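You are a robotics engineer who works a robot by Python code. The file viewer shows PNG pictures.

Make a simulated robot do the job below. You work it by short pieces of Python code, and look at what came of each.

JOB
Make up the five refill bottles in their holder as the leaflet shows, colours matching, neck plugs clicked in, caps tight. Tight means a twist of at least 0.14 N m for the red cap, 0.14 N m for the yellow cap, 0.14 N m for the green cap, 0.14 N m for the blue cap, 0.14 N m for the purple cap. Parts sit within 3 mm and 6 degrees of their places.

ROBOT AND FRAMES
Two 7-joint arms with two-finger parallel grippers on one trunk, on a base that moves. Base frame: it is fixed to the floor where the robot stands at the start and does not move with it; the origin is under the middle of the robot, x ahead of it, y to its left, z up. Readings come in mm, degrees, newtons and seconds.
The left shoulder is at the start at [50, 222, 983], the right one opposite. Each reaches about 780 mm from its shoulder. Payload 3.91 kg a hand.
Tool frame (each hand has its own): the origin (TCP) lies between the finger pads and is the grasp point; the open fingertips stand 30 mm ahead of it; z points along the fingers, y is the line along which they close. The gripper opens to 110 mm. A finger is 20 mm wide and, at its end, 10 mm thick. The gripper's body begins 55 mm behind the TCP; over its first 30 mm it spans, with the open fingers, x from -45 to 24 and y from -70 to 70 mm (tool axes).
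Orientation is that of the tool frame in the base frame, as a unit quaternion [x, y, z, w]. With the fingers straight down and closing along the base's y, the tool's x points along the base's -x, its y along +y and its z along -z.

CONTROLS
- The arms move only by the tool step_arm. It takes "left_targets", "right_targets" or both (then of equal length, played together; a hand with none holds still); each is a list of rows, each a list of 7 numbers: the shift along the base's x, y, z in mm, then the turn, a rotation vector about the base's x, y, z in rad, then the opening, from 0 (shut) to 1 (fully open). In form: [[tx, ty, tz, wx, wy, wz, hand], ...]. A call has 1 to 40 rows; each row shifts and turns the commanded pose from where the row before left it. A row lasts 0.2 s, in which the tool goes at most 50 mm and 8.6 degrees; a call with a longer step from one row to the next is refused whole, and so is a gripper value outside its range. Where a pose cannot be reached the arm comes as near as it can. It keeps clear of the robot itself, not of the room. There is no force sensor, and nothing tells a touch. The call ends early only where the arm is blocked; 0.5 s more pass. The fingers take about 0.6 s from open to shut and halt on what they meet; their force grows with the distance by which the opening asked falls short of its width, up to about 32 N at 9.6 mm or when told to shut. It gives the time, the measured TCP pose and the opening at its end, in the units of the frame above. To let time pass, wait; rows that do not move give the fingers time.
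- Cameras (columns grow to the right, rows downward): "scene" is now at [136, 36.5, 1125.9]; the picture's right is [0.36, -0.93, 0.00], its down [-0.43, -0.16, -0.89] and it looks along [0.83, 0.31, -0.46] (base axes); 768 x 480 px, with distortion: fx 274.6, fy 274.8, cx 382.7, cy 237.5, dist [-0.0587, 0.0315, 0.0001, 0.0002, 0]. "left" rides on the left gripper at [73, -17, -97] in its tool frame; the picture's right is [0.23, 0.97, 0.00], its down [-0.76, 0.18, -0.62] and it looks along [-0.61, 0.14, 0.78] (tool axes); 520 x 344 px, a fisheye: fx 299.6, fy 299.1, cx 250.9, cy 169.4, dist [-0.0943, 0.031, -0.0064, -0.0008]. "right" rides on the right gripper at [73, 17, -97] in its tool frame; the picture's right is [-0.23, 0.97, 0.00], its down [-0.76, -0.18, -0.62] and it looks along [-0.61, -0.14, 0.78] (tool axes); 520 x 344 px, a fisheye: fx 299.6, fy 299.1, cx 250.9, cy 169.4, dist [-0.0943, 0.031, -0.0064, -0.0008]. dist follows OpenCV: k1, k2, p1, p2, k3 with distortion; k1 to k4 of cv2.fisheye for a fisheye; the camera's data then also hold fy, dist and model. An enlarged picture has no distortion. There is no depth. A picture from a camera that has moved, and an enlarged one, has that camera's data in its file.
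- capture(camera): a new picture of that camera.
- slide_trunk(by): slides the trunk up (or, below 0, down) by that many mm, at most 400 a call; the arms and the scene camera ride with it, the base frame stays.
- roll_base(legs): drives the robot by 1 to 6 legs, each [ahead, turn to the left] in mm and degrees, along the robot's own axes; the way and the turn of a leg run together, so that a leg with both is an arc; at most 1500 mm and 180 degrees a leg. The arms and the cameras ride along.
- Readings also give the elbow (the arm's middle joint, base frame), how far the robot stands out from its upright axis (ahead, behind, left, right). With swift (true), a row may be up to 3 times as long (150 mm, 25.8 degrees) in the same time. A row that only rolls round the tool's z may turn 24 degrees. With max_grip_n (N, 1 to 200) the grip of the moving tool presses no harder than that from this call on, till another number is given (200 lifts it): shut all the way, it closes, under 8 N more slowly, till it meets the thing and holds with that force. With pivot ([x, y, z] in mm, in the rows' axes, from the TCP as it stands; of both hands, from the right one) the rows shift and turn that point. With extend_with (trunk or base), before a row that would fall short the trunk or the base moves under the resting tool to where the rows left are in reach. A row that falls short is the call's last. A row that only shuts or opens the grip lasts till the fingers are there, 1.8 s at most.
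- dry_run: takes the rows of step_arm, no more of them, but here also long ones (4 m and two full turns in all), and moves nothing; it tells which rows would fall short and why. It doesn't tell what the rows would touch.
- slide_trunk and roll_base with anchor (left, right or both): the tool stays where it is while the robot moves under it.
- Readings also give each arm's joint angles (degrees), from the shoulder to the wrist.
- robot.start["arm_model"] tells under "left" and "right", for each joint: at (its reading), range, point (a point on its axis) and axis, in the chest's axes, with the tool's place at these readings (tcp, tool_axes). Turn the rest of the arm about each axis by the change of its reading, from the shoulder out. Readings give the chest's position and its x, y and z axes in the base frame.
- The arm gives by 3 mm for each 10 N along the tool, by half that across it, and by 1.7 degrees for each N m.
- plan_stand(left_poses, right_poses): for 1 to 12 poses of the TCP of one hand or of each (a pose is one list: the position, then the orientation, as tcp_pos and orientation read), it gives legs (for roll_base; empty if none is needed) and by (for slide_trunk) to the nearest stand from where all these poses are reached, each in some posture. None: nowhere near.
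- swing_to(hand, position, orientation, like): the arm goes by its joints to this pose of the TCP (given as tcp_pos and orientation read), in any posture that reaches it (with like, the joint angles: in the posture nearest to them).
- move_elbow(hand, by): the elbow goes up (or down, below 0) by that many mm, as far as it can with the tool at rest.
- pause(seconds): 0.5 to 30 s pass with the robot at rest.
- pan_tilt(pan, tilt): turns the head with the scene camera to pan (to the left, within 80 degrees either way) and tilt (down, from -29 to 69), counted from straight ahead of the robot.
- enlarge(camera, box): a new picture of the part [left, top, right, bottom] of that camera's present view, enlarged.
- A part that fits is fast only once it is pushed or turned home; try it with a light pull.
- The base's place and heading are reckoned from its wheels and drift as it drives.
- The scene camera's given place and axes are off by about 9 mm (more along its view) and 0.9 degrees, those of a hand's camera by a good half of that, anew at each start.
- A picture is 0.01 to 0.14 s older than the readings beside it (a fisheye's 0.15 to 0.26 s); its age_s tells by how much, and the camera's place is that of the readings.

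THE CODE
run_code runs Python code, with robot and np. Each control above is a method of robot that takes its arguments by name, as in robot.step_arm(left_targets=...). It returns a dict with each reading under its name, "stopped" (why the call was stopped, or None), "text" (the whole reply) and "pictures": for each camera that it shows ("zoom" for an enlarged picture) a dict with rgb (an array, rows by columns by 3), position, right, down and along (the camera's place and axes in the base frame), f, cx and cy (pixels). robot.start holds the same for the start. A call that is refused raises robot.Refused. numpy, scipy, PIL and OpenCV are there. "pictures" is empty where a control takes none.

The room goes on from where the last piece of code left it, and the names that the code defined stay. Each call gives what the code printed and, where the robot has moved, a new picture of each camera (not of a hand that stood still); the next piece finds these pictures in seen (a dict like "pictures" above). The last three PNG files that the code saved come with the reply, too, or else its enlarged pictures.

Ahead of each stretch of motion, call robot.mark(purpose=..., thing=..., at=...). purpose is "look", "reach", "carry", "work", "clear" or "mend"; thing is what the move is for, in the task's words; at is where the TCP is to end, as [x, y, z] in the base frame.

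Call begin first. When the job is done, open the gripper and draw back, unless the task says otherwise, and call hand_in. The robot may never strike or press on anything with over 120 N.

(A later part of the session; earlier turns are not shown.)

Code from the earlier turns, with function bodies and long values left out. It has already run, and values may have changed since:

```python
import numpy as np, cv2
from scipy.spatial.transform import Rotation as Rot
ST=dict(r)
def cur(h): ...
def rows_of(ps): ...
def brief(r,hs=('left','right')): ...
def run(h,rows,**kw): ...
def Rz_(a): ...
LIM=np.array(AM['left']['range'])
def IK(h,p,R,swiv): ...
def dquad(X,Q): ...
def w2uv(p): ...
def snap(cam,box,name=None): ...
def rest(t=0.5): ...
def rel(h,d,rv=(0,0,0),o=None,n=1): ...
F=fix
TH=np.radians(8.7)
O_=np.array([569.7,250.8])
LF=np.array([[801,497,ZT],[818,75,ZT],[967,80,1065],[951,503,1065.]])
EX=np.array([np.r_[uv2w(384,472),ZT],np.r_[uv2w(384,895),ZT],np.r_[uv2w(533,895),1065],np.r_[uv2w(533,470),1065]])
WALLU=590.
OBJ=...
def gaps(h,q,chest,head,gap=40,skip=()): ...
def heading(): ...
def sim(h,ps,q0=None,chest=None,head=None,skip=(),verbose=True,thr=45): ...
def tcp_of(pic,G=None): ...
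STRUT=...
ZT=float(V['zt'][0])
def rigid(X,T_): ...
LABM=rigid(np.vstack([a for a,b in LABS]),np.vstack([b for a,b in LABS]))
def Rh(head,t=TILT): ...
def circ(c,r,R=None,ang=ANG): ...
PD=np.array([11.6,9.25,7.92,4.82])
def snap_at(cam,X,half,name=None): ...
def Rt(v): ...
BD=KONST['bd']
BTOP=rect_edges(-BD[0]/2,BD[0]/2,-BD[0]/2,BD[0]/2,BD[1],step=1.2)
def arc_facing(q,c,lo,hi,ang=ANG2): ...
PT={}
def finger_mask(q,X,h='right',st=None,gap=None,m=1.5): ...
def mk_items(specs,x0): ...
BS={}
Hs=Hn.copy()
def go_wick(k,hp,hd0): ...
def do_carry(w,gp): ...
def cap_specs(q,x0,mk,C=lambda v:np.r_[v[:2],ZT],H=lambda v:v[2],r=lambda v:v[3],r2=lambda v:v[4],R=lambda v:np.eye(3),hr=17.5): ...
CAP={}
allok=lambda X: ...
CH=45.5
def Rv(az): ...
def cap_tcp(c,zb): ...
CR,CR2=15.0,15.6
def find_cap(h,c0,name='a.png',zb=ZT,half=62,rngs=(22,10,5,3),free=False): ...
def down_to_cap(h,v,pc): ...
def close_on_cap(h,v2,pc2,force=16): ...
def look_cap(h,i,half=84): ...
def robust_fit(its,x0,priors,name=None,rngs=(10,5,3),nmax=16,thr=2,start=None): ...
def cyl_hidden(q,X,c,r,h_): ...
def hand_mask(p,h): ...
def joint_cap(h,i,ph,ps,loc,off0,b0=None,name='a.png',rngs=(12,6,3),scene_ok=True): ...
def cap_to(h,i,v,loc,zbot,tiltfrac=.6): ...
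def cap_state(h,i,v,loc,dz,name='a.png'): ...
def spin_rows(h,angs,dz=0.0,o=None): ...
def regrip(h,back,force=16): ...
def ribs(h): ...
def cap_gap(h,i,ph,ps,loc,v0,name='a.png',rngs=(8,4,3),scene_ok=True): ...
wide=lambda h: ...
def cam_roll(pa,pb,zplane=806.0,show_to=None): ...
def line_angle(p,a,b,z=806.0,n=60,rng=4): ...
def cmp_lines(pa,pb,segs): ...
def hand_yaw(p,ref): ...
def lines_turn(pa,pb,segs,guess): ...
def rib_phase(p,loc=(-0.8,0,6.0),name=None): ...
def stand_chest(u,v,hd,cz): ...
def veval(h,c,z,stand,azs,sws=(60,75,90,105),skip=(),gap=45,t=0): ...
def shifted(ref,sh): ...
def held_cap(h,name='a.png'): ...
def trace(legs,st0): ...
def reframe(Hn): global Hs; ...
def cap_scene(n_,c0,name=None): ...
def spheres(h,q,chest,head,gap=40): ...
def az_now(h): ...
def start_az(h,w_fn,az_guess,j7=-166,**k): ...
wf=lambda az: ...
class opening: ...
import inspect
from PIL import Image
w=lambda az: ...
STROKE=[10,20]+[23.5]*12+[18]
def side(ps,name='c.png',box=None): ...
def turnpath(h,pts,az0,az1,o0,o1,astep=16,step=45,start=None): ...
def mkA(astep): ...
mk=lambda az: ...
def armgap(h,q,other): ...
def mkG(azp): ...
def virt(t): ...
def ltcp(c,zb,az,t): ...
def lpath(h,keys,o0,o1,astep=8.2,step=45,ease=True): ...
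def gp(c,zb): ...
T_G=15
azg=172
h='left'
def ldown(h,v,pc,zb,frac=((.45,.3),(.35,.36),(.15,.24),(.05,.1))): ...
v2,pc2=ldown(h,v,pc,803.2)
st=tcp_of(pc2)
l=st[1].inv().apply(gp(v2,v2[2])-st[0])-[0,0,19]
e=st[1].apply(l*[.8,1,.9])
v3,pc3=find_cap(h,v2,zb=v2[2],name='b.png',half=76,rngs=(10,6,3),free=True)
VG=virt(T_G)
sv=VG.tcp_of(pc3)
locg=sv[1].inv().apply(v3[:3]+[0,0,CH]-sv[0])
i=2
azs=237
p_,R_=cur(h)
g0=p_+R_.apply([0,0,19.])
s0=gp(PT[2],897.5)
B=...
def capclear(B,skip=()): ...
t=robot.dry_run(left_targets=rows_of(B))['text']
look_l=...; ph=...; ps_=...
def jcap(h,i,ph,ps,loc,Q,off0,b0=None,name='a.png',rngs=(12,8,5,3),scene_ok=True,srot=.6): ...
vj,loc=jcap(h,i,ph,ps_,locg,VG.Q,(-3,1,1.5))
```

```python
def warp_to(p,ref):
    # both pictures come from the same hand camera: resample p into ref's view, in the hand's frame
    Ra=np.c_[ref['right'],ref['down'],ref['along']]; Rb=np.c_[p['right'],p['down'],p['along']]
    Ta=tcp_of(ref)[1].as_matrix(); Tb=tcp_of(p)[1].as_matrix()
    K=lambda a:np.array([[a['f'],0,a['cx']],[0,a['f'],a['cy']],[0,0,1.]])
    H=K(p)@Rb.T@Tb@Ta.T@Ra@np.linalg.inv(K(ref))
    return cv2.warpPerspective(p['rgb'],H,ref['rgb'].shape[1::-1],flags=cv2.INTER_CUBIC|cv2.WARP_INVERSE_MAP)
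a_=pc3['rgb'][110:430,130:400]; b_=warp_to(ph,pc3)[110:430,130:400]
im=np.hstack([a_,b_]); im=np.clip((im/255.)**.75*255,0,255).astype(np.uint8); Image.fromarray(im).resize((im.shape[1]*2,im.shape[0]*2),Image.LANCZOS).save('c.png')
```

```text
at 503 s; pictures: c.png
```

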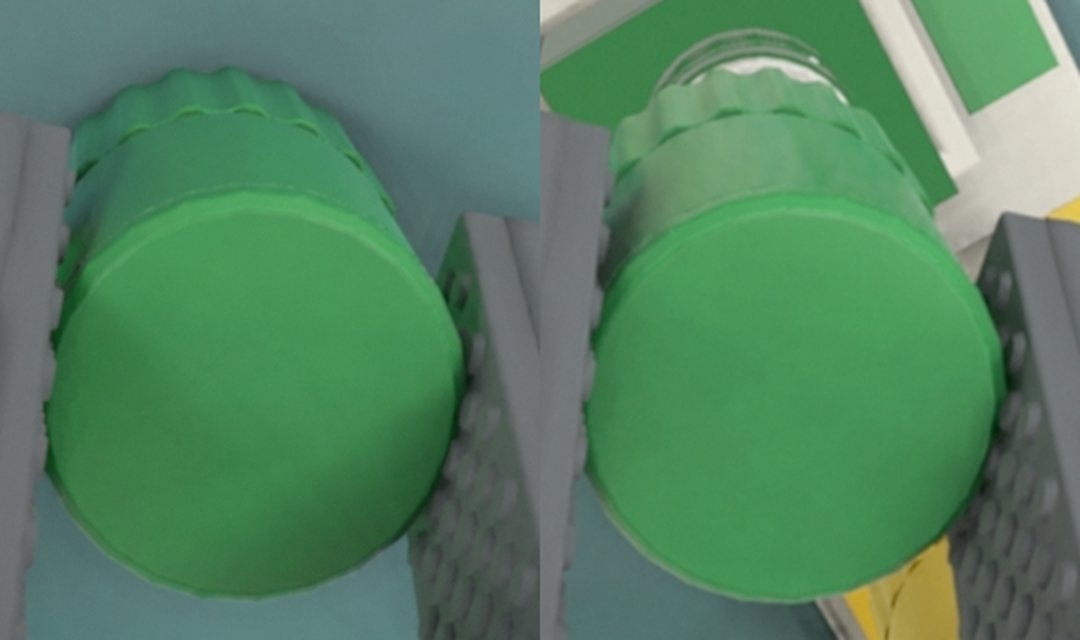

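```python
im=Image.open('a.png'); a_=im.crop((190,170,390,330)).resize((800,640),Image.LANCZOS); b_=im.crop((840,180,1000,340)).resize((640,640),Image.LANCZOS)
Image.fromarray(np.hstack([np.array(a_)[...,:3],np.array(b_)[...,:3]])).save('c.png')
```

```text
at 503 s; pictures: c.png
```

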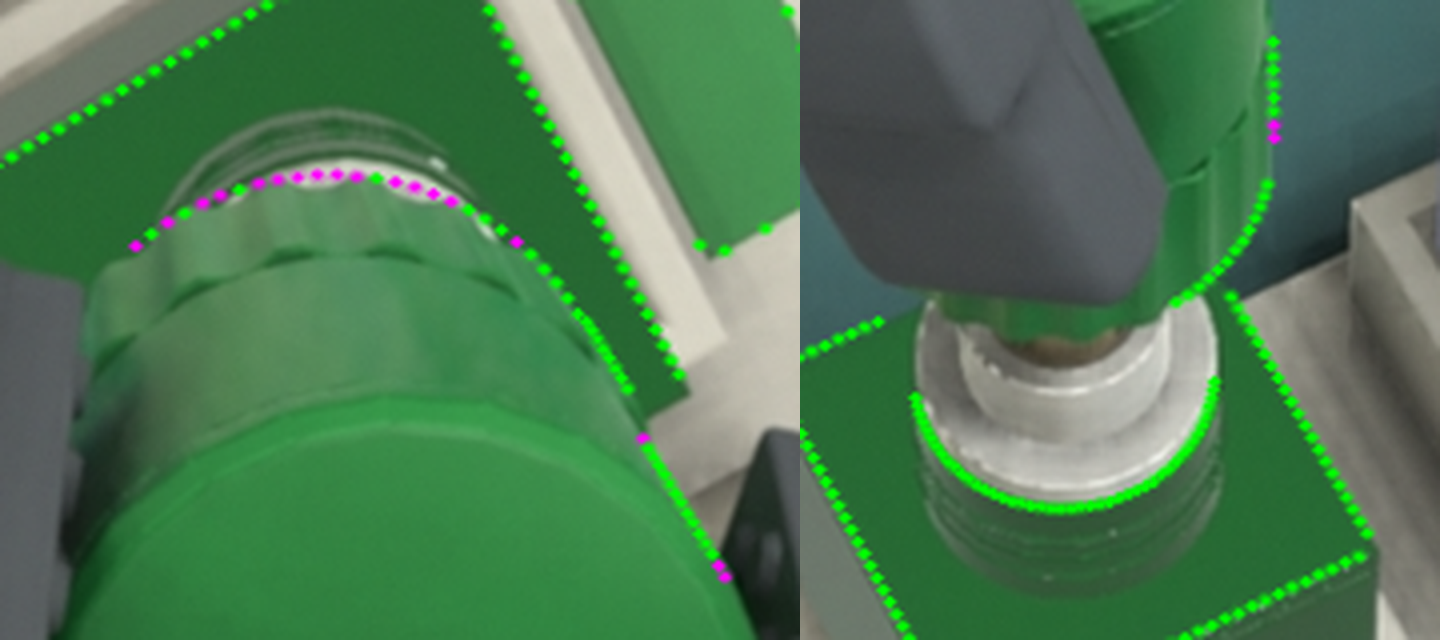

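```python
d=np.array([-2.85,1.6,-24.3])
run(h,rel(h,d*[.7,.7,.3])+rel(h,d*[.3,.3,.45])+rel(h,d*[0,0,.25])); rest()
ph,ps_=look_l(h,i); st=tcp_of(ph); off=st[0]+(st[1]*VG.Q).apply(locg+[0,0,CH])-np.r_[vj[:2],872.7]; print(off)
vk,loc=jcap(h,i,ph,ps_,locg,VG.Q,off,b0=vj[:3],rngs=(9,5,3))
```

```text
left [651.6, 274.9, 926.6] [-0.471, 0.872, -0.063, -0.115] gap 28.9 q [60.8, 29.0, -77.7, 115.1, 71.6, -84.1, 157.2] elb [713.2, 599.1, 1076.4]
t 503.8 chest [327.1, 362.1, 1205.4] stopped None
[-3.76  1.93  1.79]
bottle [651.31 268.95   8.85] cap [649.51 270.33 873.5 ] tilt [0.09 2.13] off [-3.07  0.79  0.13] rot [-0.58 -0.3  -0.09] in tool [ 4.35 -0.53  8.53] (241, 280) sd [0.09 0.06 0.27 0.13 0.12]
to axis [ 1.8  -1.38] above shoulder 22.13
at 504 s; pictures: scene, left, a.png
```

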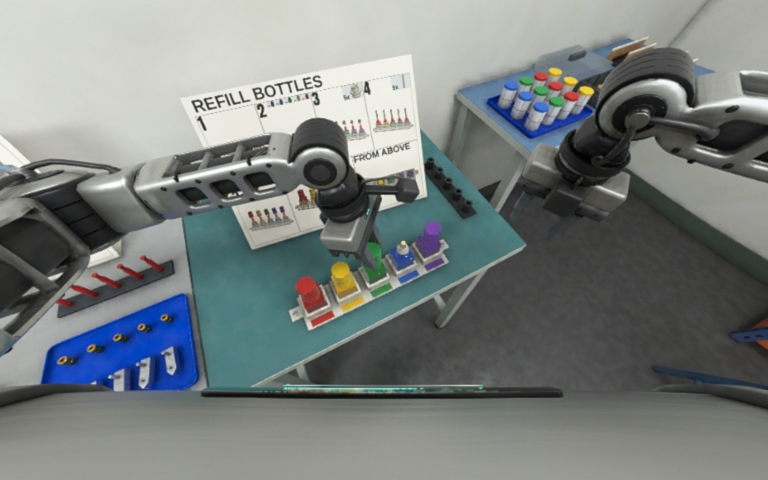

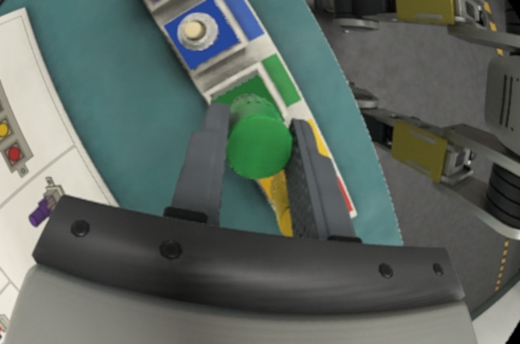

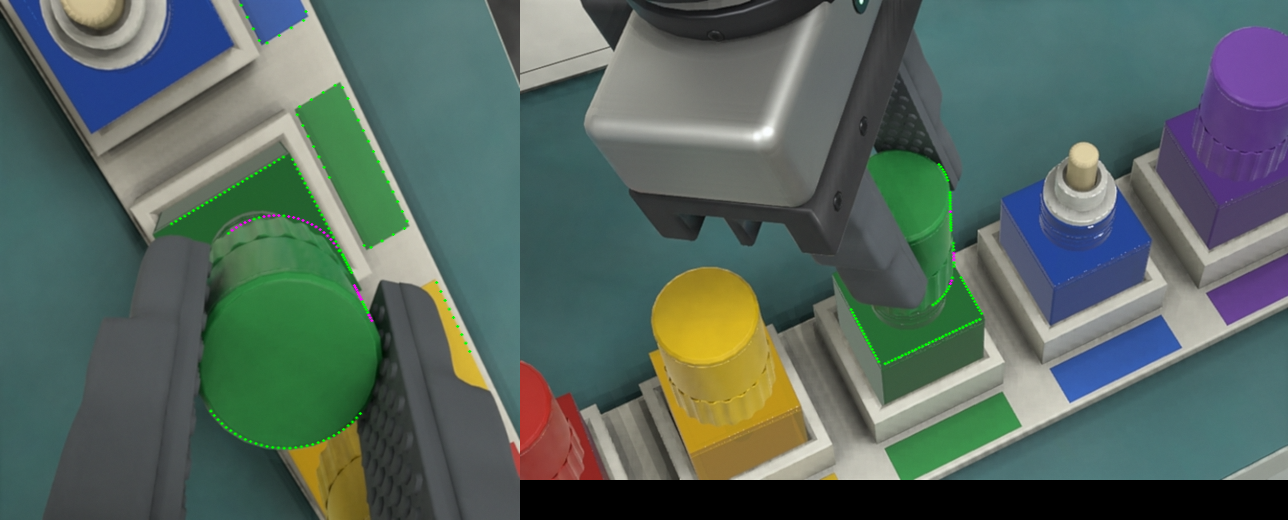

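```python
src=inspect.getsource(jcap).replace("def jcap(","def jfix(").replace("            sp.append((q,k,lambda v,fn=fn,W=W:W(v,fn(v)),mk0))","            if q is qs: sp.append((q,k,lambda v,fn=fn,W=W:W(v,fn(v)),mk0))").replace("(l-loc)/[1,.6,1],(v[6:8]-t0)/.8,","(l-loc)/[.15,.1,.4],(v[6:8]+v[11:13]-t0)/.15,")
exec(src)
vk,loc=jfix(h,i,ph,ps_,locg,VG.Q,off,b0=vj[:3],rngs=(9,5,3))
```

```text
bottle [651.28 268.91   8.81] cap [650.13 270.52 872.95] tilt [0.51 0.66] off [-3.    0.73  1.43] rot [-0.69 -0.39 -0.1 ] in tool [ 4.79 -0.26  7.74] (194, 199) sd [0.13 0.08 0.28 0.14 0.16]
to axis [ 1.14 -1.61] above shoulder 21.58
at 504 s; pictures: a.png
```

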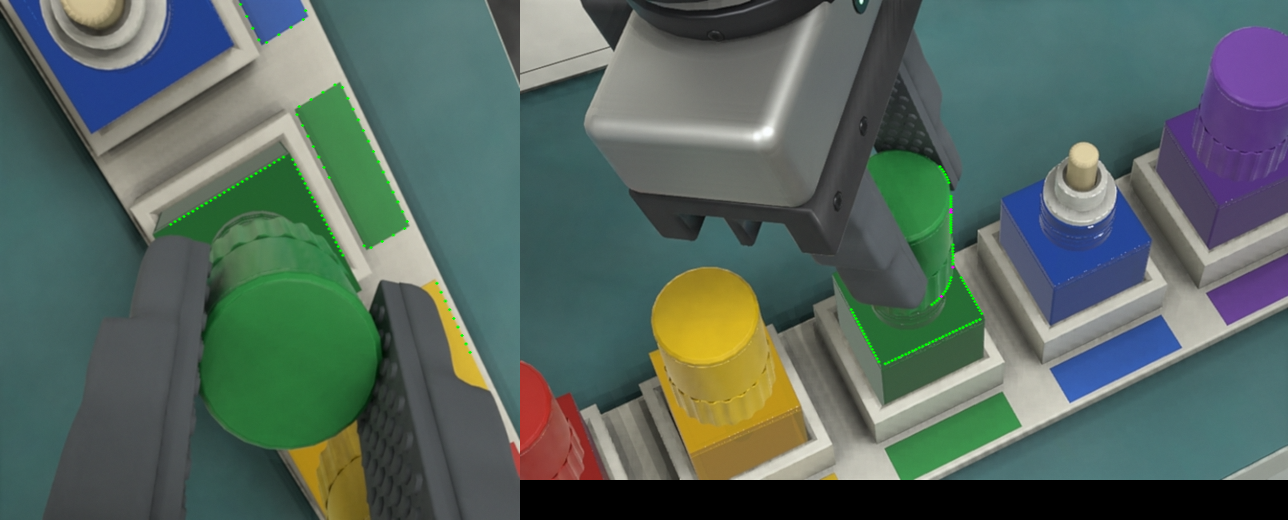

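```python
z0=cur(h)[0][2]
run(h,rel(h,(1.1,-1.5,-0.7))+rel(h,(0,0,-2.5))+rel(h,(0,0,-4))+rel(h,(0,0,-3.5))+rel(h,(0,0,-1.8))); rest(); brief(ST,(h,)); print('went down',z0-cur(h)[0][2])
ph,ps_=look_l(h,i); st=tcp_of(ph); off=st[0]+(st[1]*VG.Q).apply(locg+[0,0,CH])-np.r_[vk[:2],vk[5]-(z0-cur(h)[0][2])]; print(off)
vk2,loc=jfix(h,i,ph,ps_,locg,VG.Q,off,b0=vk[:3],rngs=(9,5,3))
```

```text
left [652.1, 272.8, 914.9] [-0.473, 0.871, -0.065, -0.115] gap 28.9 q [59.7, 28.8, -78.4, 113.9, 70.3, -82.9, 156.2] elb [709.2, 599.0, 1074.1]
t 505.5 chest [326.8, 362.2, 1205.5] stopped None
left [652.4, 272.9, 914.9] [-0.472, 0.871, -0.064, -0.117] gap 28.9 q [59.7, 28.9, -78.4, 113.9, 70.4, -82.9, 156.1] elb [707.9, 603.9, 1071.2]
t 506.1 chest [326.8, 362.1, 1205.4] stopped None
went down 12.0
[-1.86  0.04  1.61]
bottle [651.44 269.21   8.41] cap [650.68 269.15 861.87] tilt [0.43 0.76] off [-1.82  0.24  0.65] rot [-0.79 -0.45  0.06] in tool [ 4.85 -0.27  7.69] (183, 188) sd [0.13 0.09 0.27 0.13 0.15]
to axis [0.75 0.06] above shoulder 10.5
at 506 s; pictures: scene, left, a.png
```

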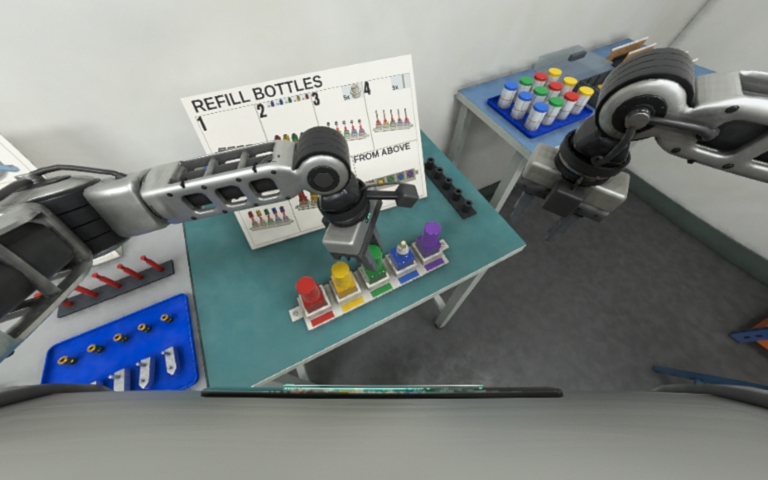

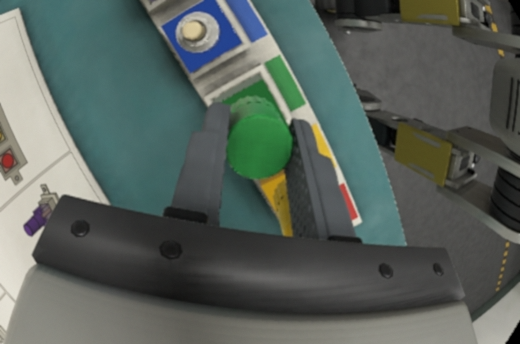

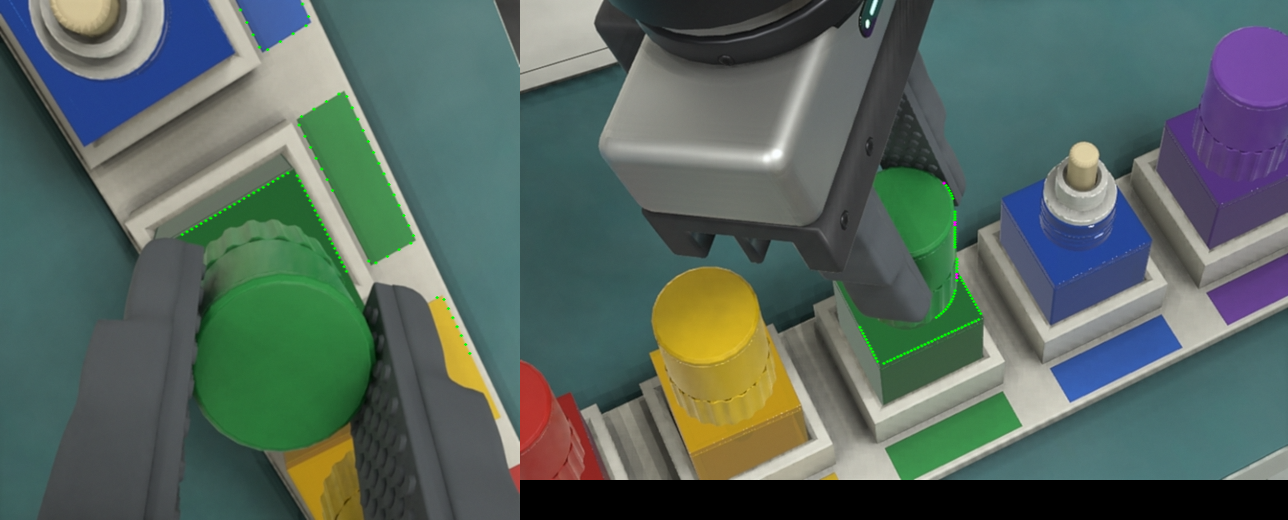

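```python
s1=cur(h)[0]+cur(h)[1].apply([0,0,19.])
C=lpath(h,[(s1,azs,T_G),(s1+[0.4,0,-2.3],azs-150,T_G)],0,0,astep=8.4); q2,mg,wo,err=sim(h,[(a[0],a[1],.26) for a in C],skip=('sock2',),thr=30)
t=robot.dry_run(left_targets=rows_of(C))['text']; print(t); assert 'every row' in t
robot.mark(purpose='work',thing='green cap',at=[float(s1[0]),float(s1[1]),904.0])
r=run(h,rows_of(C)); rest()
ph,ps_=look_l(h,i); st=tcp_of(ph); off=st[0]+(st[1]*VG.Q).apply(locg+[0,0,CH])-np.r_[vk2[:2],vk2[5]-1.4]; print(off)
vk3,loc=jfix(h,i,ph,ps_,locg,VG.Q,off,b0=vk2[:3],rngs=(9,5,3))
```

```text
rows 20 end q [ 75.   9. -96.  99.  79. -99.  17.] swiv 96 margins [95. 32. 51. 31. 80. 16. 18.] err 0.0 {'sock1': (12, 5), 'sock3': (17, 5)}
every row is in reach
left [649.0, 264.7, 913.2] [0.718, 0.683, 0.098, -0.091] gap 28.9 q [76.0, 9.0, -95.6, 99.0, 79.5, -99.3, 17.2] elb [728.2, 490.3, 1130.4]
t 510.3 chest [325.6, 360.5, 1202.1] stopped None
[-2.32  1.12  1.  ]
bottle [650.85 268.56   8.78] cap [650.54 268.91 860.09] tilt [ 0.62 -0.16] off [-1.54  1.26  0.4 ] rot [-0.27 -0.03  0.12] in tool [ 4.34 -0.4   8.61] (185, 185) sd [0.14 0.06 0.26 0.11 0.17]
to axis [ 0.31 -0.34] above shoulder 8.72
at 511 s; pictures: scene, left, a.png
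```

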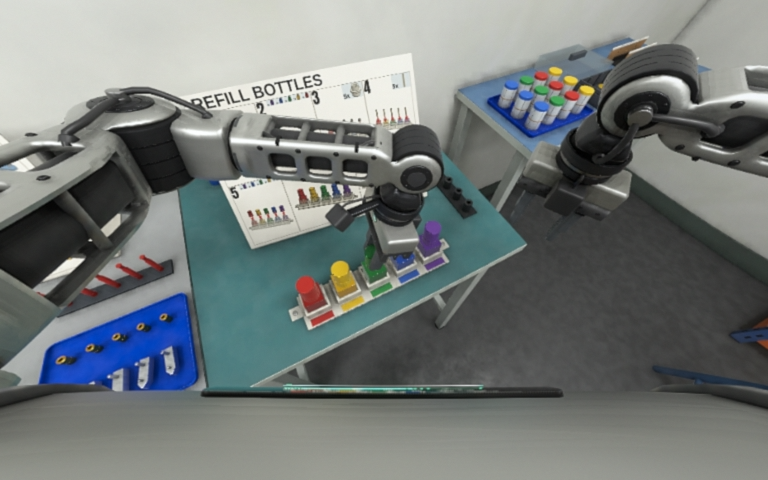

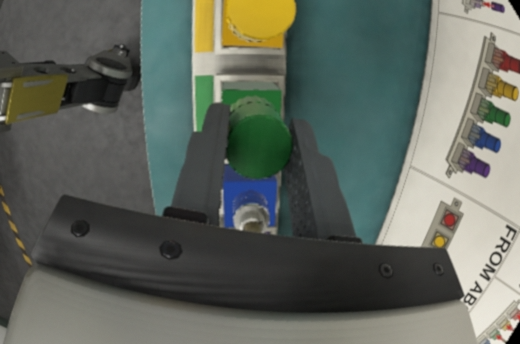

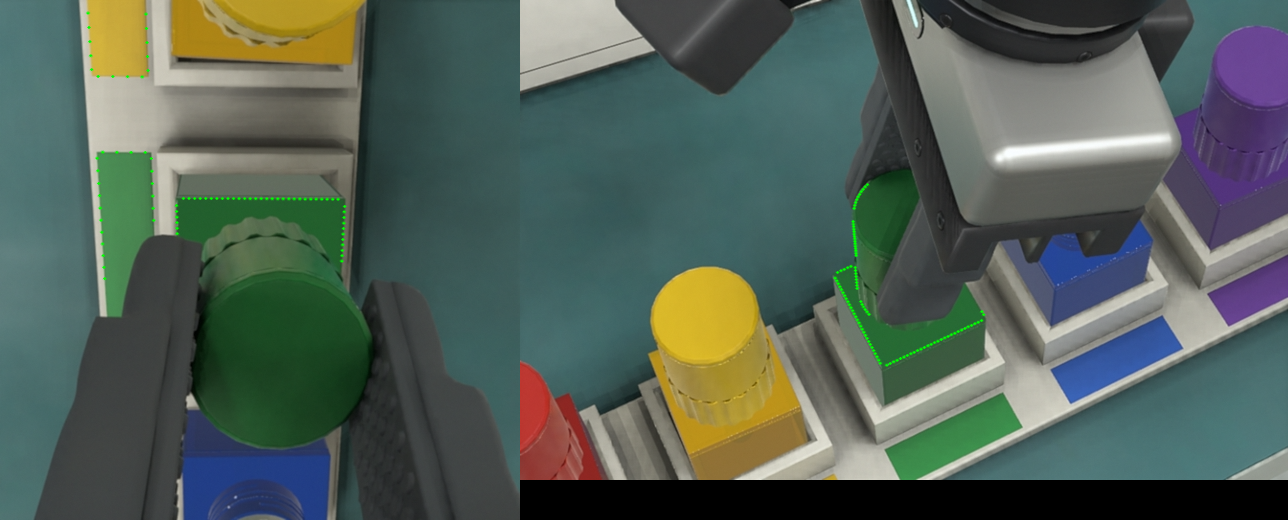

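```python
def straighten(h,az,t,az_to,n=3,da=5.0,o=0.36):
    s=cur(h)[0]+cur(h)[1].apply([0,0,19.]); P=[]
    for k in range(n+1):
        R=Rh(az+da*k,t*(1-k/n)); P.append((s-R.apply([0,0,19.]),R,o))
    back=az_to-az-da*n; m=int(np.ceil((back-26)/23.5)); angs=[14]+[(back-26)/m]*m+[12]
    a=az+da*n
    for x in angs: a+=x; P.append((P[-1][0],Rv(a),o))
    return P
for azt in (238,241):
    P=straighten(h,azs-150,T_G,azt); q3,mg,wo,err=sim(h,P,skip=('sock2',),thr=30)
P=straighten(h,azs-150,T_G,239); t=robot.dry_run(left_targets=rows_of(P))['text']; print(t); assert 'every row' in t
r=run(h,rel(h,(0,0,0),o=0.36)+rows_of(P)); rest()
ph,ps_=look_cap(h,i)
v,pc=find_cap(h,np.r_[vk3[:2]+vk3[8:10]],zb=860.5,free=True,half=76,rngs=(12,7,4,3))
```

```text
rows 10 end q [  58.   19.  -77.  111.   62. -102.  162.] swiv 116 margins [94. 34. 52. 33. 85. 13. 10.] err 0.0 {'sock1': (6, 7), 'sock3': (13, 7)}
rows 10 end q [  58.   19.  -77.  111.   62. -102.  165.] swiv 116 margins [94. 34. 52. 33. 85. 13.  7.] err 0.0 {'sock1': (6, 6), 'sock3': (13, 7)}
every row is in reach
left [651.3, 269.3, 910.9] [-0.493, 0.87, 0.002, -0.002] gap 39.7 q [57.6, 18.3, -77.1, 110.1, 61.7, -101.4, 162.9] elb [703.4, 548.7, 1054.4]
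t 513.6 chest [327.2, 362.0, 1205.3] stopped None
cap [649.11 268.72 862.47  14.99  15.81] n=127 inl=96 rms=0.54 in tool [-0.33  0.19  6.54]
at 514 s; pictures: scene, left, a.png
```

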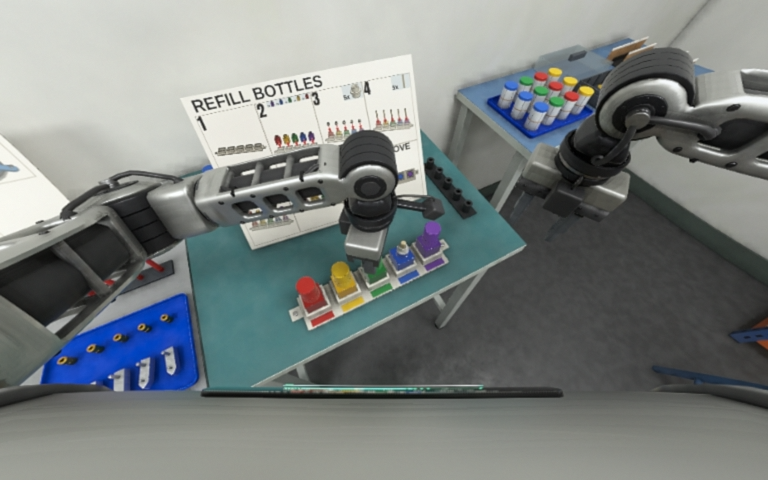

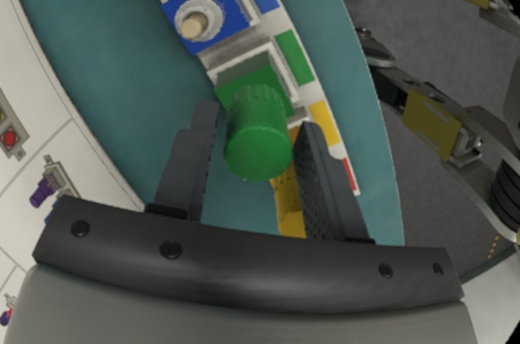

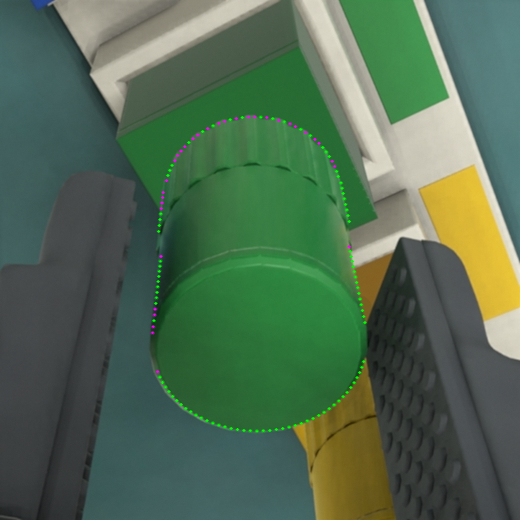

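```python
g=np.r_[vk3[:3],8.7]
r=run(h,rel(h,(0,0,0),o=0.0),max_grip_n=24)
for k,gg in ((1,5.7),(2,2.8)):
    if k>1: r=regrip(h,330,force=24)
    assert abs(r['left_finger_gap']-29.2)<1.2 and not r['stopped']
    r=run(h,spin_rows(h,STROKE,dz=-3.1)); rest()
    assert not r['stopped']
    ph,ps_=look_cap(h,i)
    g=cap_gap(h,i,ph,ps_,np.array([-0.3,0,6.3]),np.r_[g[:3],gg],name='b%d.png'%k)
    assert abs(g[3]-gg)<1.5
```

```text
left [651.4, 269.1, 911.0] [-0.492, 0.871, 0.0, -0.001] gap 29.0 q [57.6, 18.3, -77.1, 110.1, 61.7, -101.4, 162.8] elb [703.4, 548.7, 1054.4]
t 514.9 chest [327.2, 362.0, 1205.2] stopped None
left [649.4, 269.1, 909.9] [-0.699, 0.715, 0.001, 0.002] gap 29.0 q [85.6, 17.2, -106.1, 110.0, 79.8, -75.5, -158.0] elb [743.2, 528.3, 1177.9]
t 518.3 chest [326.7, 361.2, 1203.9] stopped None
bottle [650.92 270.25] yaw rel -1.19 lift 1.06 GAP 6.7 +- 0.18 tilt [ 0.79 -0.28] (183, 210)
left [649.9, 270.2, 908.9] [-0.492, 0.87, -0.002, 0.0] gap 29.0 q [57.4, 18.4, -77.3, 110.4, 61.1, -101.2, 163.1] elb [700.5, 551.3, 1053.6]
t 523.6 chest [326.7, 361.1, 1203.9] stopped None
left [649.9, 268.8, 906.8] [-0.7, 0.714, -0.001, 0.0] gap 29.0 q [85.6, 17.3, -106.5, 110.1, 79.5, -74.8, -157.8] elb [740.7, 531.7, 1176.4]
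t 527.0 chest [326.8, 361.3, 1203.7] stopped None
bottle [650.69 270.17] yaw rel -0.67 lift 0.68 GAP 3.92 +- 0.16 tilt [ 0.44 -0.11] (175, 201)
at 528 s; pictures: scene, left, b1.png, b2.png
```

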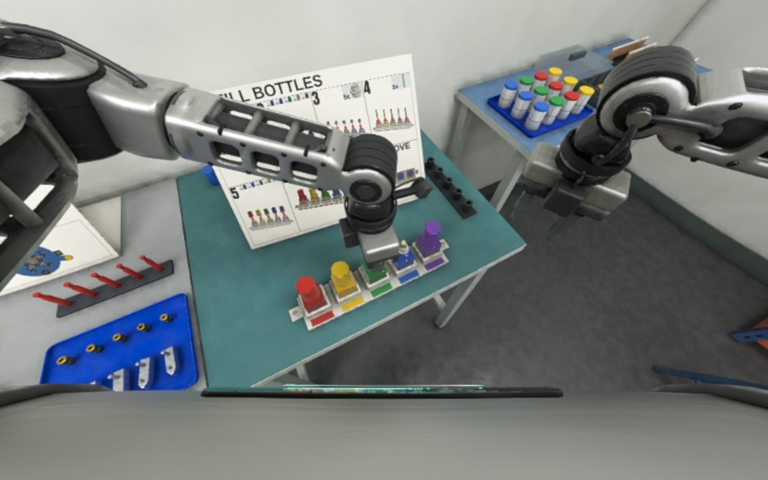

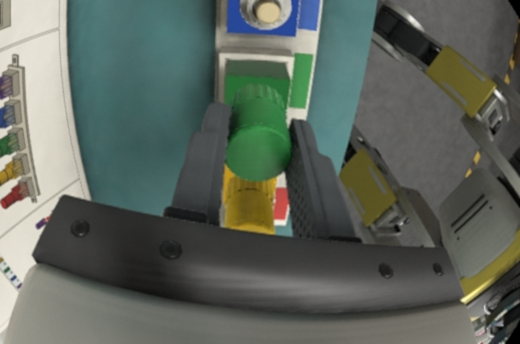

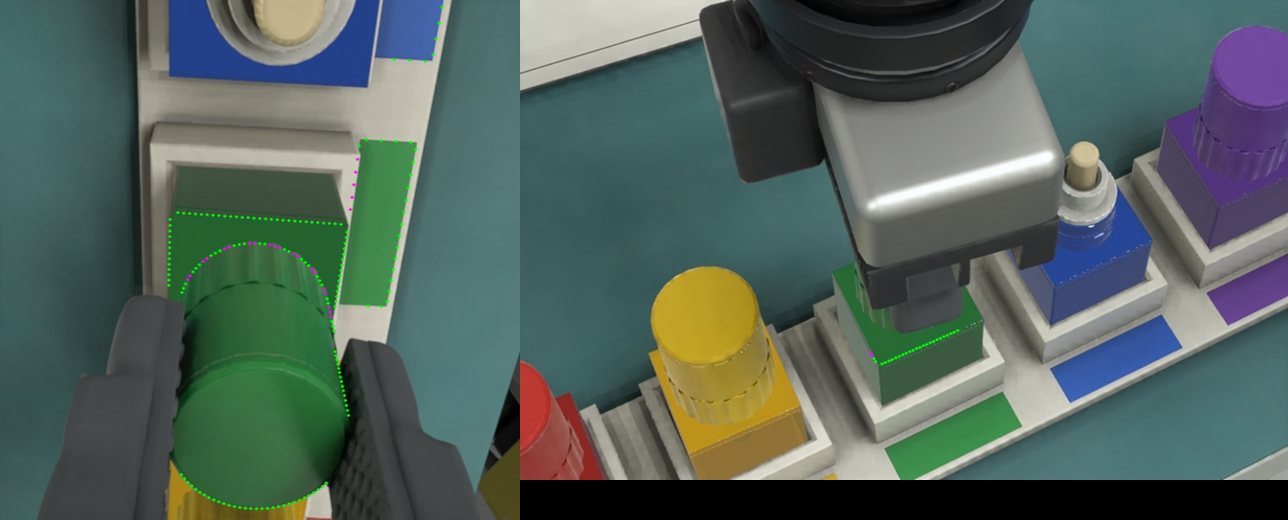

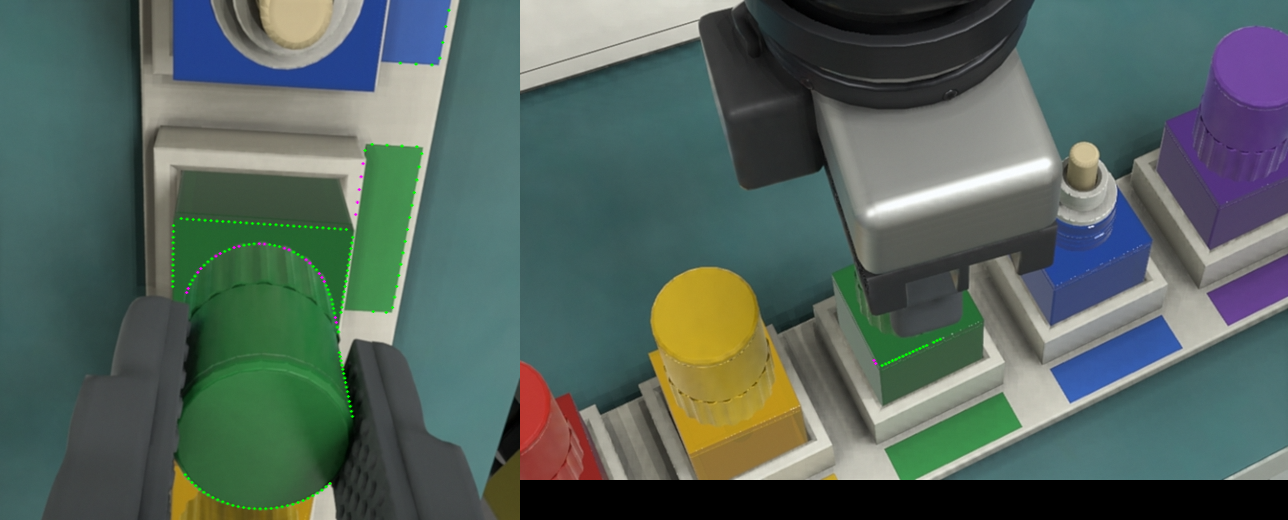

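```python
r=regrip(h,333,force=24)
assert abs(r['left_finger_gap']-29.2)<1.2 and not r['stopped']
rb=lambda h: snap(h,[203,60,313,190])
rest(); pa=rb(h)
r=run(h,spin_rows(h,[10,20]+[23.5]*11+[20,14,9.5],dz=-3.1)); rest(); pb=rb(h); a1=az_now(h)
ph,ps_=look_cap(h,i)
g=cap_gap(h,i,ph,ps_,np.array([-0.3,0,6.3]),np.r_[g[:3],1.1],name='b.png')
r=run(h,spin_rows(h,[4.5,4.5])); rest(); pc_=rb(h); print(a1,az_now(h))
side([pa,pb,pc_])
for p in (pb,pc_): print(rib_phase(p,loc=(-0.3,0,6.3)))
```

```text
left [649.7, 268.5, 905.7] [-0.515, 0.857, 0.002, -0.001] gap 29.0 q [56.8, 18.1, -76.8, 109.6, 60.8, -101.5, 165.5] elb [701.5, 549.1, 1049.1]
t 532.5 chest [326.0, 361.9, 1203.8] stopped None
left [650.0, 268.0, 904.7] [-0.707, 0.707, 0.0, 0.0] gap 29.4 q [85.7, 16.9, -107.6, 109.4, 79.6, -73.7, -156.9] elb [740.2, 529.8, 1178.2]
t 536.7 chest [326.8, 361.4, 1205.8] stopped None
bottle [650.93 270.38] yaw rel -1.85 lift 1.14 GAP 1.37 +- 0.14 tilt [0.59 0.11] (163, 191)
left [649.8, 268.2, 904.7] [-0.653, 0.757, -0.002, -0.001] gap 28.8 q [86.0, 17.0, -107.9, 109.6, 79.6, -73.3, -165.2] elb [740.0, 528.5, 1177.3]
t 538.0 chest [326.9, 361.3, 1205.8] stopped None
270.0 261.48826559401977
(20, np.float64(17.2), np.float64(13.73), array([649.64, 269.28, 854.58,   7.06]), (124, 147))
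(20, np.float64(17.23), np.float64(13.97), array([649.36, 269.53, 853.78,   6.97]), (126, 148))
at 538 s; pictures: scene, left, b.png, c.png
```

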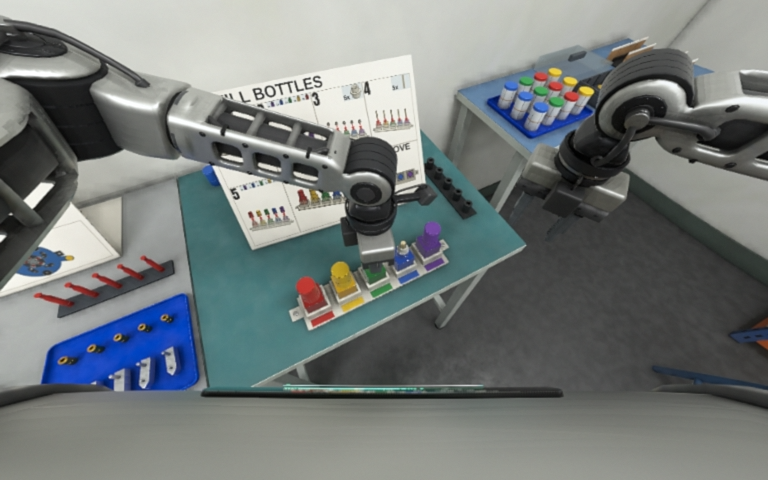

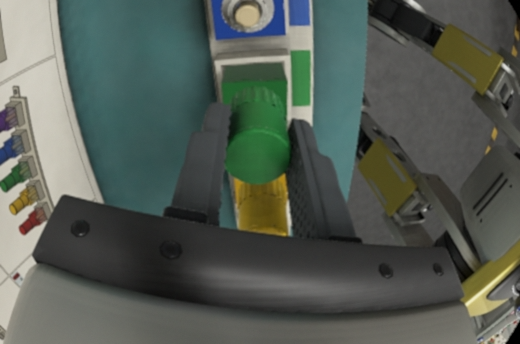

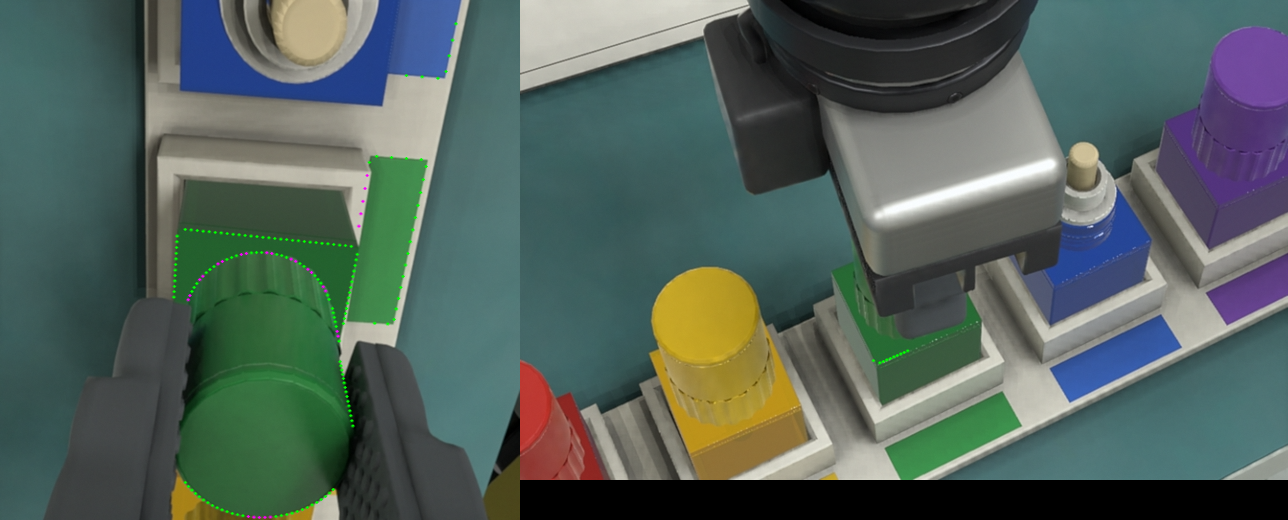

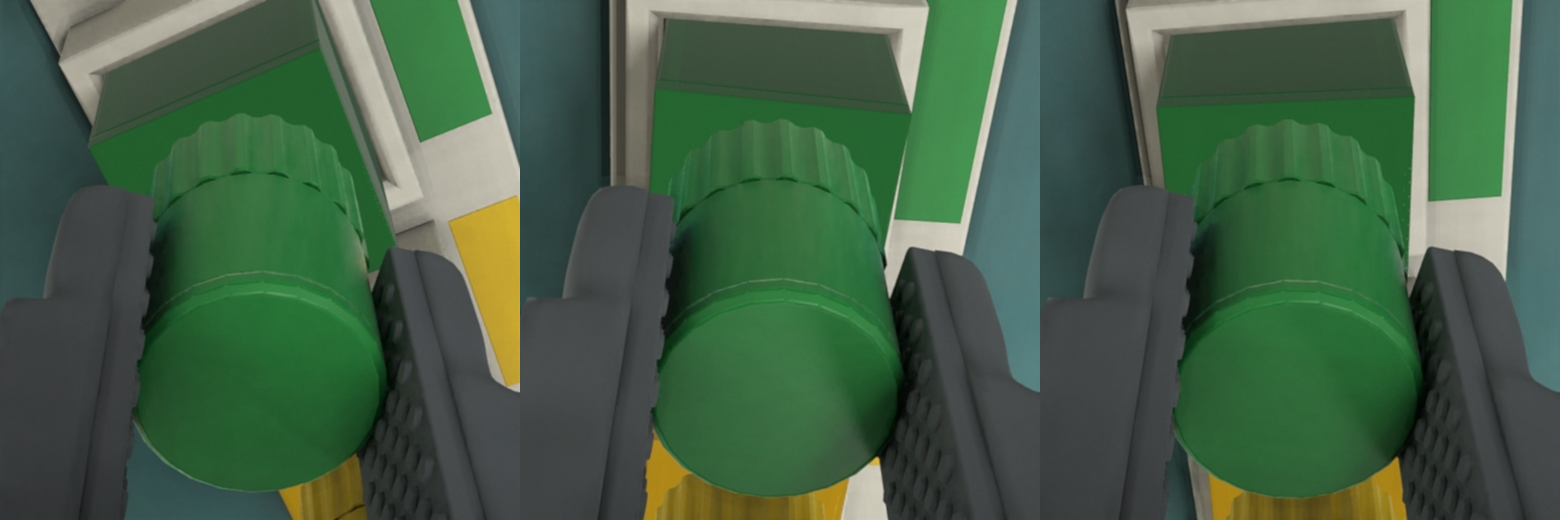

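```python
OBJ['sock2'][2:]=[16,898]
p=snap_at('scene',np.r_[CAP['blu'][:2],825],40,'a.png')
print(LF,EX,WALLU,O_,np.degrees(TH)); print(np.round(STRUT[[0,-1]]))
print(np.round([w2uv(x[:2]) for x in LF]),np.round([w2uv(x[:2]) for x in EX]))
c_=np.array(ST['chest position']); hh=heading(); Cm=Rz_(np.radians(hh)); g0=gp(CAP['blu'],ZT); res=[]
for t in (12,16,20,25,30,35,40):
    for az in range(-50,41,10):
        R=Rh(az,t); pt=g0-R.apply([0,0,19.]); best=None
        for sw in (30,45,60,75,90,105,120):
            for q in IK(h,Cm.T@(pt-c_),Cm.T@R.as_matrix(),sw):
                mg=np.minimum(q-LIM[:,0],LIM[:,1]-q)[:6].min()
                if q[3]<22 or mg<3 or q[5]>0: continue
                d=gaps(h,q,c_,hh,49,('blucap',)); s_=min(d['leaf'],d['exp'],d['strut'],d['wall'],d['pin1'],d['pin0'])
                if best is None or s_>best[0]: best=(round(s_),t,az,sw,np.round(q),{k:round(d[k]) for k in('leaf','exp','strut','wall','table')})
        if best: res.append(best)
for t in (12,16,20,25,30,35,40):
    for b in sorted([x for x in res if x[1]==t],key=lambda x:-x[0])[:3]: print(b)
```

```text
[[ 796.51  502.95  800.4 ]
 [ 816.02   81.05  800.4 ]
 [ 964.99   86.94 1065.  ]
 [ 946.48  509.84 1065.  ]] [[ 871.75  781.85  800.4 ]
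 [ 805.28 1199.6   800.4 ]
 [ 952.43 1223.01 1065.  ]
 [1019.21  803.29 1065.  ]] 590.0 [566.68 255.38] 9.040140219896614
[[802. 421. 800.]
 [998. 172. 800.]]
[[ 266.  208.]
 [ 219. -211.]
 [ 367. -229.]
 [ 415.  192.]] [[384. 472.]
 [384. 895.]
 [533. 895.]
 [533. 470.]]
(6, 12, 30, 60, array([  79.,   31., -117.,   30.,  105.,  -58., -131.]), {'leaf': 6, 'exp': 168, 'strut': 103, 'wall': 6, 'table': 99})
(1, 12, 40, 105, array([  68.,   28.,  -68.,   25.,   62.,  -70., -124.]), {'leaf': 1, 'exp': 159, 'strut': 98, 'wall': 13, 'table': 99})
(0, 12, 20, 45, array([  84.,   30., -134.,   33.,  122.,  -52., -143.]), {'leaf': 10, 'exp': 166, 'strut': 106, 'wall': 0, 'table': 99})
(10, 16, -50, 120, array([ 63.,  33., -48.,  23.,  70., -69., 130.]), {'leaf': 63, 'exp': 122, 'strut': 122, 'wall': 10, 'table': 95})
(6, 16, -40, 45, array([  83.,   35., -133.,   32.,  142.,  -49.,  140.]), {'leaf': 54, 'exp': 130, 'strut': 119, 'wall': 6, 'table': 95})
(5, 16, 10, 120, array([  56.,   35.,  -47.,   43.,   48.,  -70., -150.]), {'leaf': 7, 'exp': 163, 'strut': 102, 'wall': 5, 'table': 95})
(15, 20, -50, 120, array([ 59.,  36., -46.,  30.,  72., -67., 131.]), {'leaf': 71, 'exp': 110, 'strut': 122, 'wall': 15, 'table': 91})
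(13, 20, -40, 45, array([  85.,   39., -134.,   38.,  143.,  -43.,  139.]), {'leaf': 61, 'exp': 120, 'strut': 119, 'wall': 13, 'table': 91})
(13, 20, 0, 60, array([  83.,   42., -120.,   50.,   98.,  -43., -150.]), {'leaf': 13, 'exp': 156, 'strut': 100, 'wall': 13, 'table': 91})
(23, 25, -10, 120, array([  46.,   41.,  -40.,   56.,   50.,  -61., -168.]), {'leaf': 26, 'exp': 148, 'strut': 103, 'wall': 23, 'table': 86})
(22, 25, -50, 120, array([ 55.,  39., -43.,  36.,  75., -64., 131.]), {'leaf': 81, 'exp': 96, 'strut': 122, 'wall': 22, 'table': 86})
(21, 25, -40, 120, array([ 51.,  41., -41.,  44.,  69., -62., 147.]), {'leaf': 71, 'exp': 111, 'strut': 119, 'wall': 21, 'table': 86})
(33, 30, -20, 75, array([  72.,   52.,  -98.,   59.,   87.,  -35., -171.]), {'leaf': 44, 'exp': 130, 'strut': 110, 'wall': 33, 'table': 80})
(31, 30, -30, 45, array([  89.,   45., -138.,   55.,  140.,  -23.,  152.]), {'leaf': 62, 'exp': 115, 'strut': 117, 'wall': 31, 'table': 80})
(30, 30, -40, 45, array([  86.,   45., -136.,   48.,  153.,  -30.,  130.]), {'leaf': 75, 'exp': 95, 'strut': 119, 'wall': 30, 'table': 80})
(44, 35, -20, 90, array([  56.,   54.,  -74.,   63.,   71.,  -36., -169.]), {'leaf': 48, 'exp': 126, 'strut': 110, 'wall': 44, 'table': 74})
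(41, 35, -30, 120, array([ 39.,  45., -33.,  58.,  64., -51., 162.]), {'leaf': 72, 'exp': 113, 'strut': 117, 'wall': 41, 'table': 74})
(38, 35, -40, 120, array([ 42.,  44., -34.,  51.,  74., -53., 144.]), {'leaf': 86, 'exp': 88, 'strut': 119, 'wall': 38, 'table': 74})
(50, 40, -20, 90, array([  52.,   56.,  -71.,   66.,   66.,  -31., -166.]), {'leaf': 51, 'exp': 121, 'strut': 111, 'wall': 50, 'table': 67})
(46, 40, -30, 45, array([  88.,   50., -138.,   61.,  160.,  -11.,  130.]), {'leaf': 71, 'exp': 96, 'strut': 117, 'wall': 46, 'table': 67})
(42, 40, -40, 60, array([  76.,   53., -115.,   54.,  146.,  -24.,  124.]), {'leaf': 90, 'exp': 74, 'strut': 119, 'wall': 42, 'table': 67})
at 538 s; pictures: a.png
```

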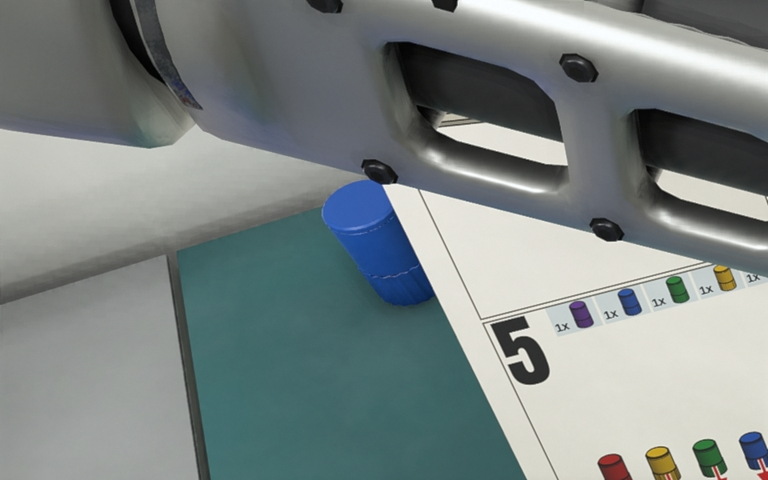

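```python
res=[]
for t in (-12,-15,-18,-21,-25,-30):
    for az in range(120,211,5):
        R=Rh(az,t); pt=g0-R.apply([0,0,19.]); best=None
        for sw in (45,60,75,90,105):
            for q in IK(h,Cm.T@(pt-c_),Cm.T@R.as_matrix(),sw):
                mg=np.minimum(q-LIM[:,0],LIM[:,1]-q)[:6].min()
                if q[3]<22 or mg<3 or q[5]>0: continue
                d=gaps(h,q,c_,hh,49,('blucap',)); s_=min(d['leaf'],d['exp'],d['strut'],d['wall']*1.5,d['pin1'],d['pin0'])
                if sw==90: res.append((round(s_),t,az,sw,np.round(q),{k:round(d[k]) for k in('leaf','exp','strut','wall','table','pin1')}))
for t in (-12,-15,-18,-21,-25,-30):
    for b in sorted([x for x in res if x[1]==t],key=lambda x:-x[0])[:4]: print(b)
```

```text
(45, -12, 145, 90, array([ 70.,  35., -82.,  25.,  92., -63., -29.]), {'leaf': 45, 'exp': 138, 'strut': 115, 'wall': 37, 'table': 100, 'pin1': 122})
(43, -12, 150, 90, array([ 70.,  36., -82.,  28.,  90., -63., -21.]), {'leaf': 43, 'exp': 147, 'strut': 114, 'wall': 40, 'table': 100, 'pin1': 121})
(40, -12, 155, 90, array([ 70.,  36., -82.,  30.,  89., -62., -14.]), {'leaf': 40, 'exp': 150, 'strut': 113, 'wall': 44, 'table': 100, 'pin1': 121})
(37, -12, 160, 90, array([ 70.,  37., -82.,  31.,  87., -62.,  -8.]), {'leaf': 37, 'exp': 152, 'strut': 110, 'wall': 48, 'table': 100, 'pin1': 123})
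(54, -15, 140, 90, array([ 69.,  38., -81.,  30.,  94., -61., -33.]), {'leaf': 54, 'exp': 126, 'strut': 118, 'wall': 36, 'table': 98, 'pin1': 117})
(51, -15, 145, 90, array([ 69.,  39., -81.,  33.,  92., -60., -26.]), {'leaf': 51, 'exp': 134, 'strut': 116, 'wall': 40, 'table': 98, 'pin1': 115})
(50, -15, 135, 90, array([ 70.,  36., -81.,  26.,  96., -62., -41.]), {'leaf': 58, 'exp': 117, 'strut': 120, 'wall': 33, 'table': 98, 'pin1': 120})
(48, -15, 150, 90, array([ 69.,  40., -81.,  35.,  90., -59., -18.]), {'leaf': 48, 'exp': 141, 'strut': 114, 'wall': 44, 'table': 98, 'pin1': 114})
(59, -18, 140, 90, array([ 68.,  41., -80.,  35.,  94., -58., -32.]), {'leaf': 60, 'exp': 122, 'strut': 119, 'wall': 39, 'table': 97, 'pin1': 110})
(57, -18, 145, 90, array([ 67.,  42., -80.,  38.,  92., -57., -24.]), {'leaf': 57, 'exp': 131, 'strut': 117, 'wall': 43, 'table': 97, 'pin1': 108})
(54, -18, 135, 90, array([ 68.,  40., -80.,  32.,  97., -59., -40.]), {'leaf': 63, 'exp': 113, 'strut': 120, 'wall': 36, 'table': 97, 'pin1': 114})
(53, -18, 150, 90, array([ 67.,  43., -80.,  41.,  89., -56., -16.]), {'leaf': 53, 'exp': 136, 'strut': 114, 'wall': 46, 'table': 97, 'pin1': 107})
(62, -21, 140, 90, array([ 66.,  44., -79.,  40.,  95., -55., -31.]), {'leaf': 66, 'exp': 118, 'strut': 119, 'wall': 42, 'table': 95, 'pin1': 104})
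(62, -21, 145, 90, array([ 66.,  45., -79.,  43.,  92., -54., -23.]), {'leaf': 62, 'exp': 128, 'strut': 118, 'wall': 44, 'table': 95, 'pin1': 101})
(58, -21, 150, 90, array([ 66.,  45., -79.,  45.,  88., -53., -15.]), {'leaf': 58, 'exp': 131, 'strut': 115, 'wall': 46, 'table': 95, 'pin1': 100})
(57, -21, 135, 90, array([ 67.,  42., -79.,  36.,  98., -56., -40.]), {'leaf': 70, 'exp': 109, 'strut': 120, 'wall': 38, 'table': 95, 'pin1': 109})
(65, -25, 145, 90, array([ 64.,  48., -78.,  47.,  92., -49., -23.]), {'leaf': 68, 'exp': 120, 'strut': 118, 'wall': 44, 'table': 86, 'pin1': 93})
(63, -25, 150, 90, array([ 63.,  48., -78.,  50.,  88., -48., -14.]), {'leaf': 63, 'exp': 125, 'strut': 116, 'wall': 46, 'table': 86, 'pin1': 91})
(62, -25, 140, 90, array([ 64.,  47., -78.,  44.,  96., -50., -31.]), {'leaf': 72, 'exp': 111, 'strut': 119, 'wall': 42, 'table': 86, 'pin1': 96})
(60, -25, 135, 90, array([ 65.,  45., -78.,  40., 100., -52., -40.]), {'leaf': 76, 'exp': 103, 'strut': 120, 'wall': 40, 'table': 86, 'pin1': 101})
(68, -30, 150, 90, array([ 60.,  51., -75.,  55.,  87., -42., -13.]), {'leaf': 68, 'exp': 119, 'strut': 117, 'wall': 46, 'table': 75, 'pin1': 82})
(65, -30, 145, 90, array([ 60.,  51., -75.,  52.,  93., -44., -23.]), {'leaf': 74, 'exp': 110, 'strut': 118, 'wall': 44, 'table': 75, 'pin1': 84})
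(63, -30, 140, 90, array([ 61.,  50., -75.,  48.,  98., -45., -33.]), {'leaf': 79, 'exp': 100, 'strut': 119, 'wall': 42, 'table': 75, 'pin1': 88})
(60, -30, 135, 90, array([ 62.,  48., -76.,  44., 103., -48., -43.]), {'leaf': 85, 'exp': 90, 'strut': 120, 'wall': 40, 'table': 75, 'pin1': 94})
at 538 s; pictures: none, as the robot has not moved
```

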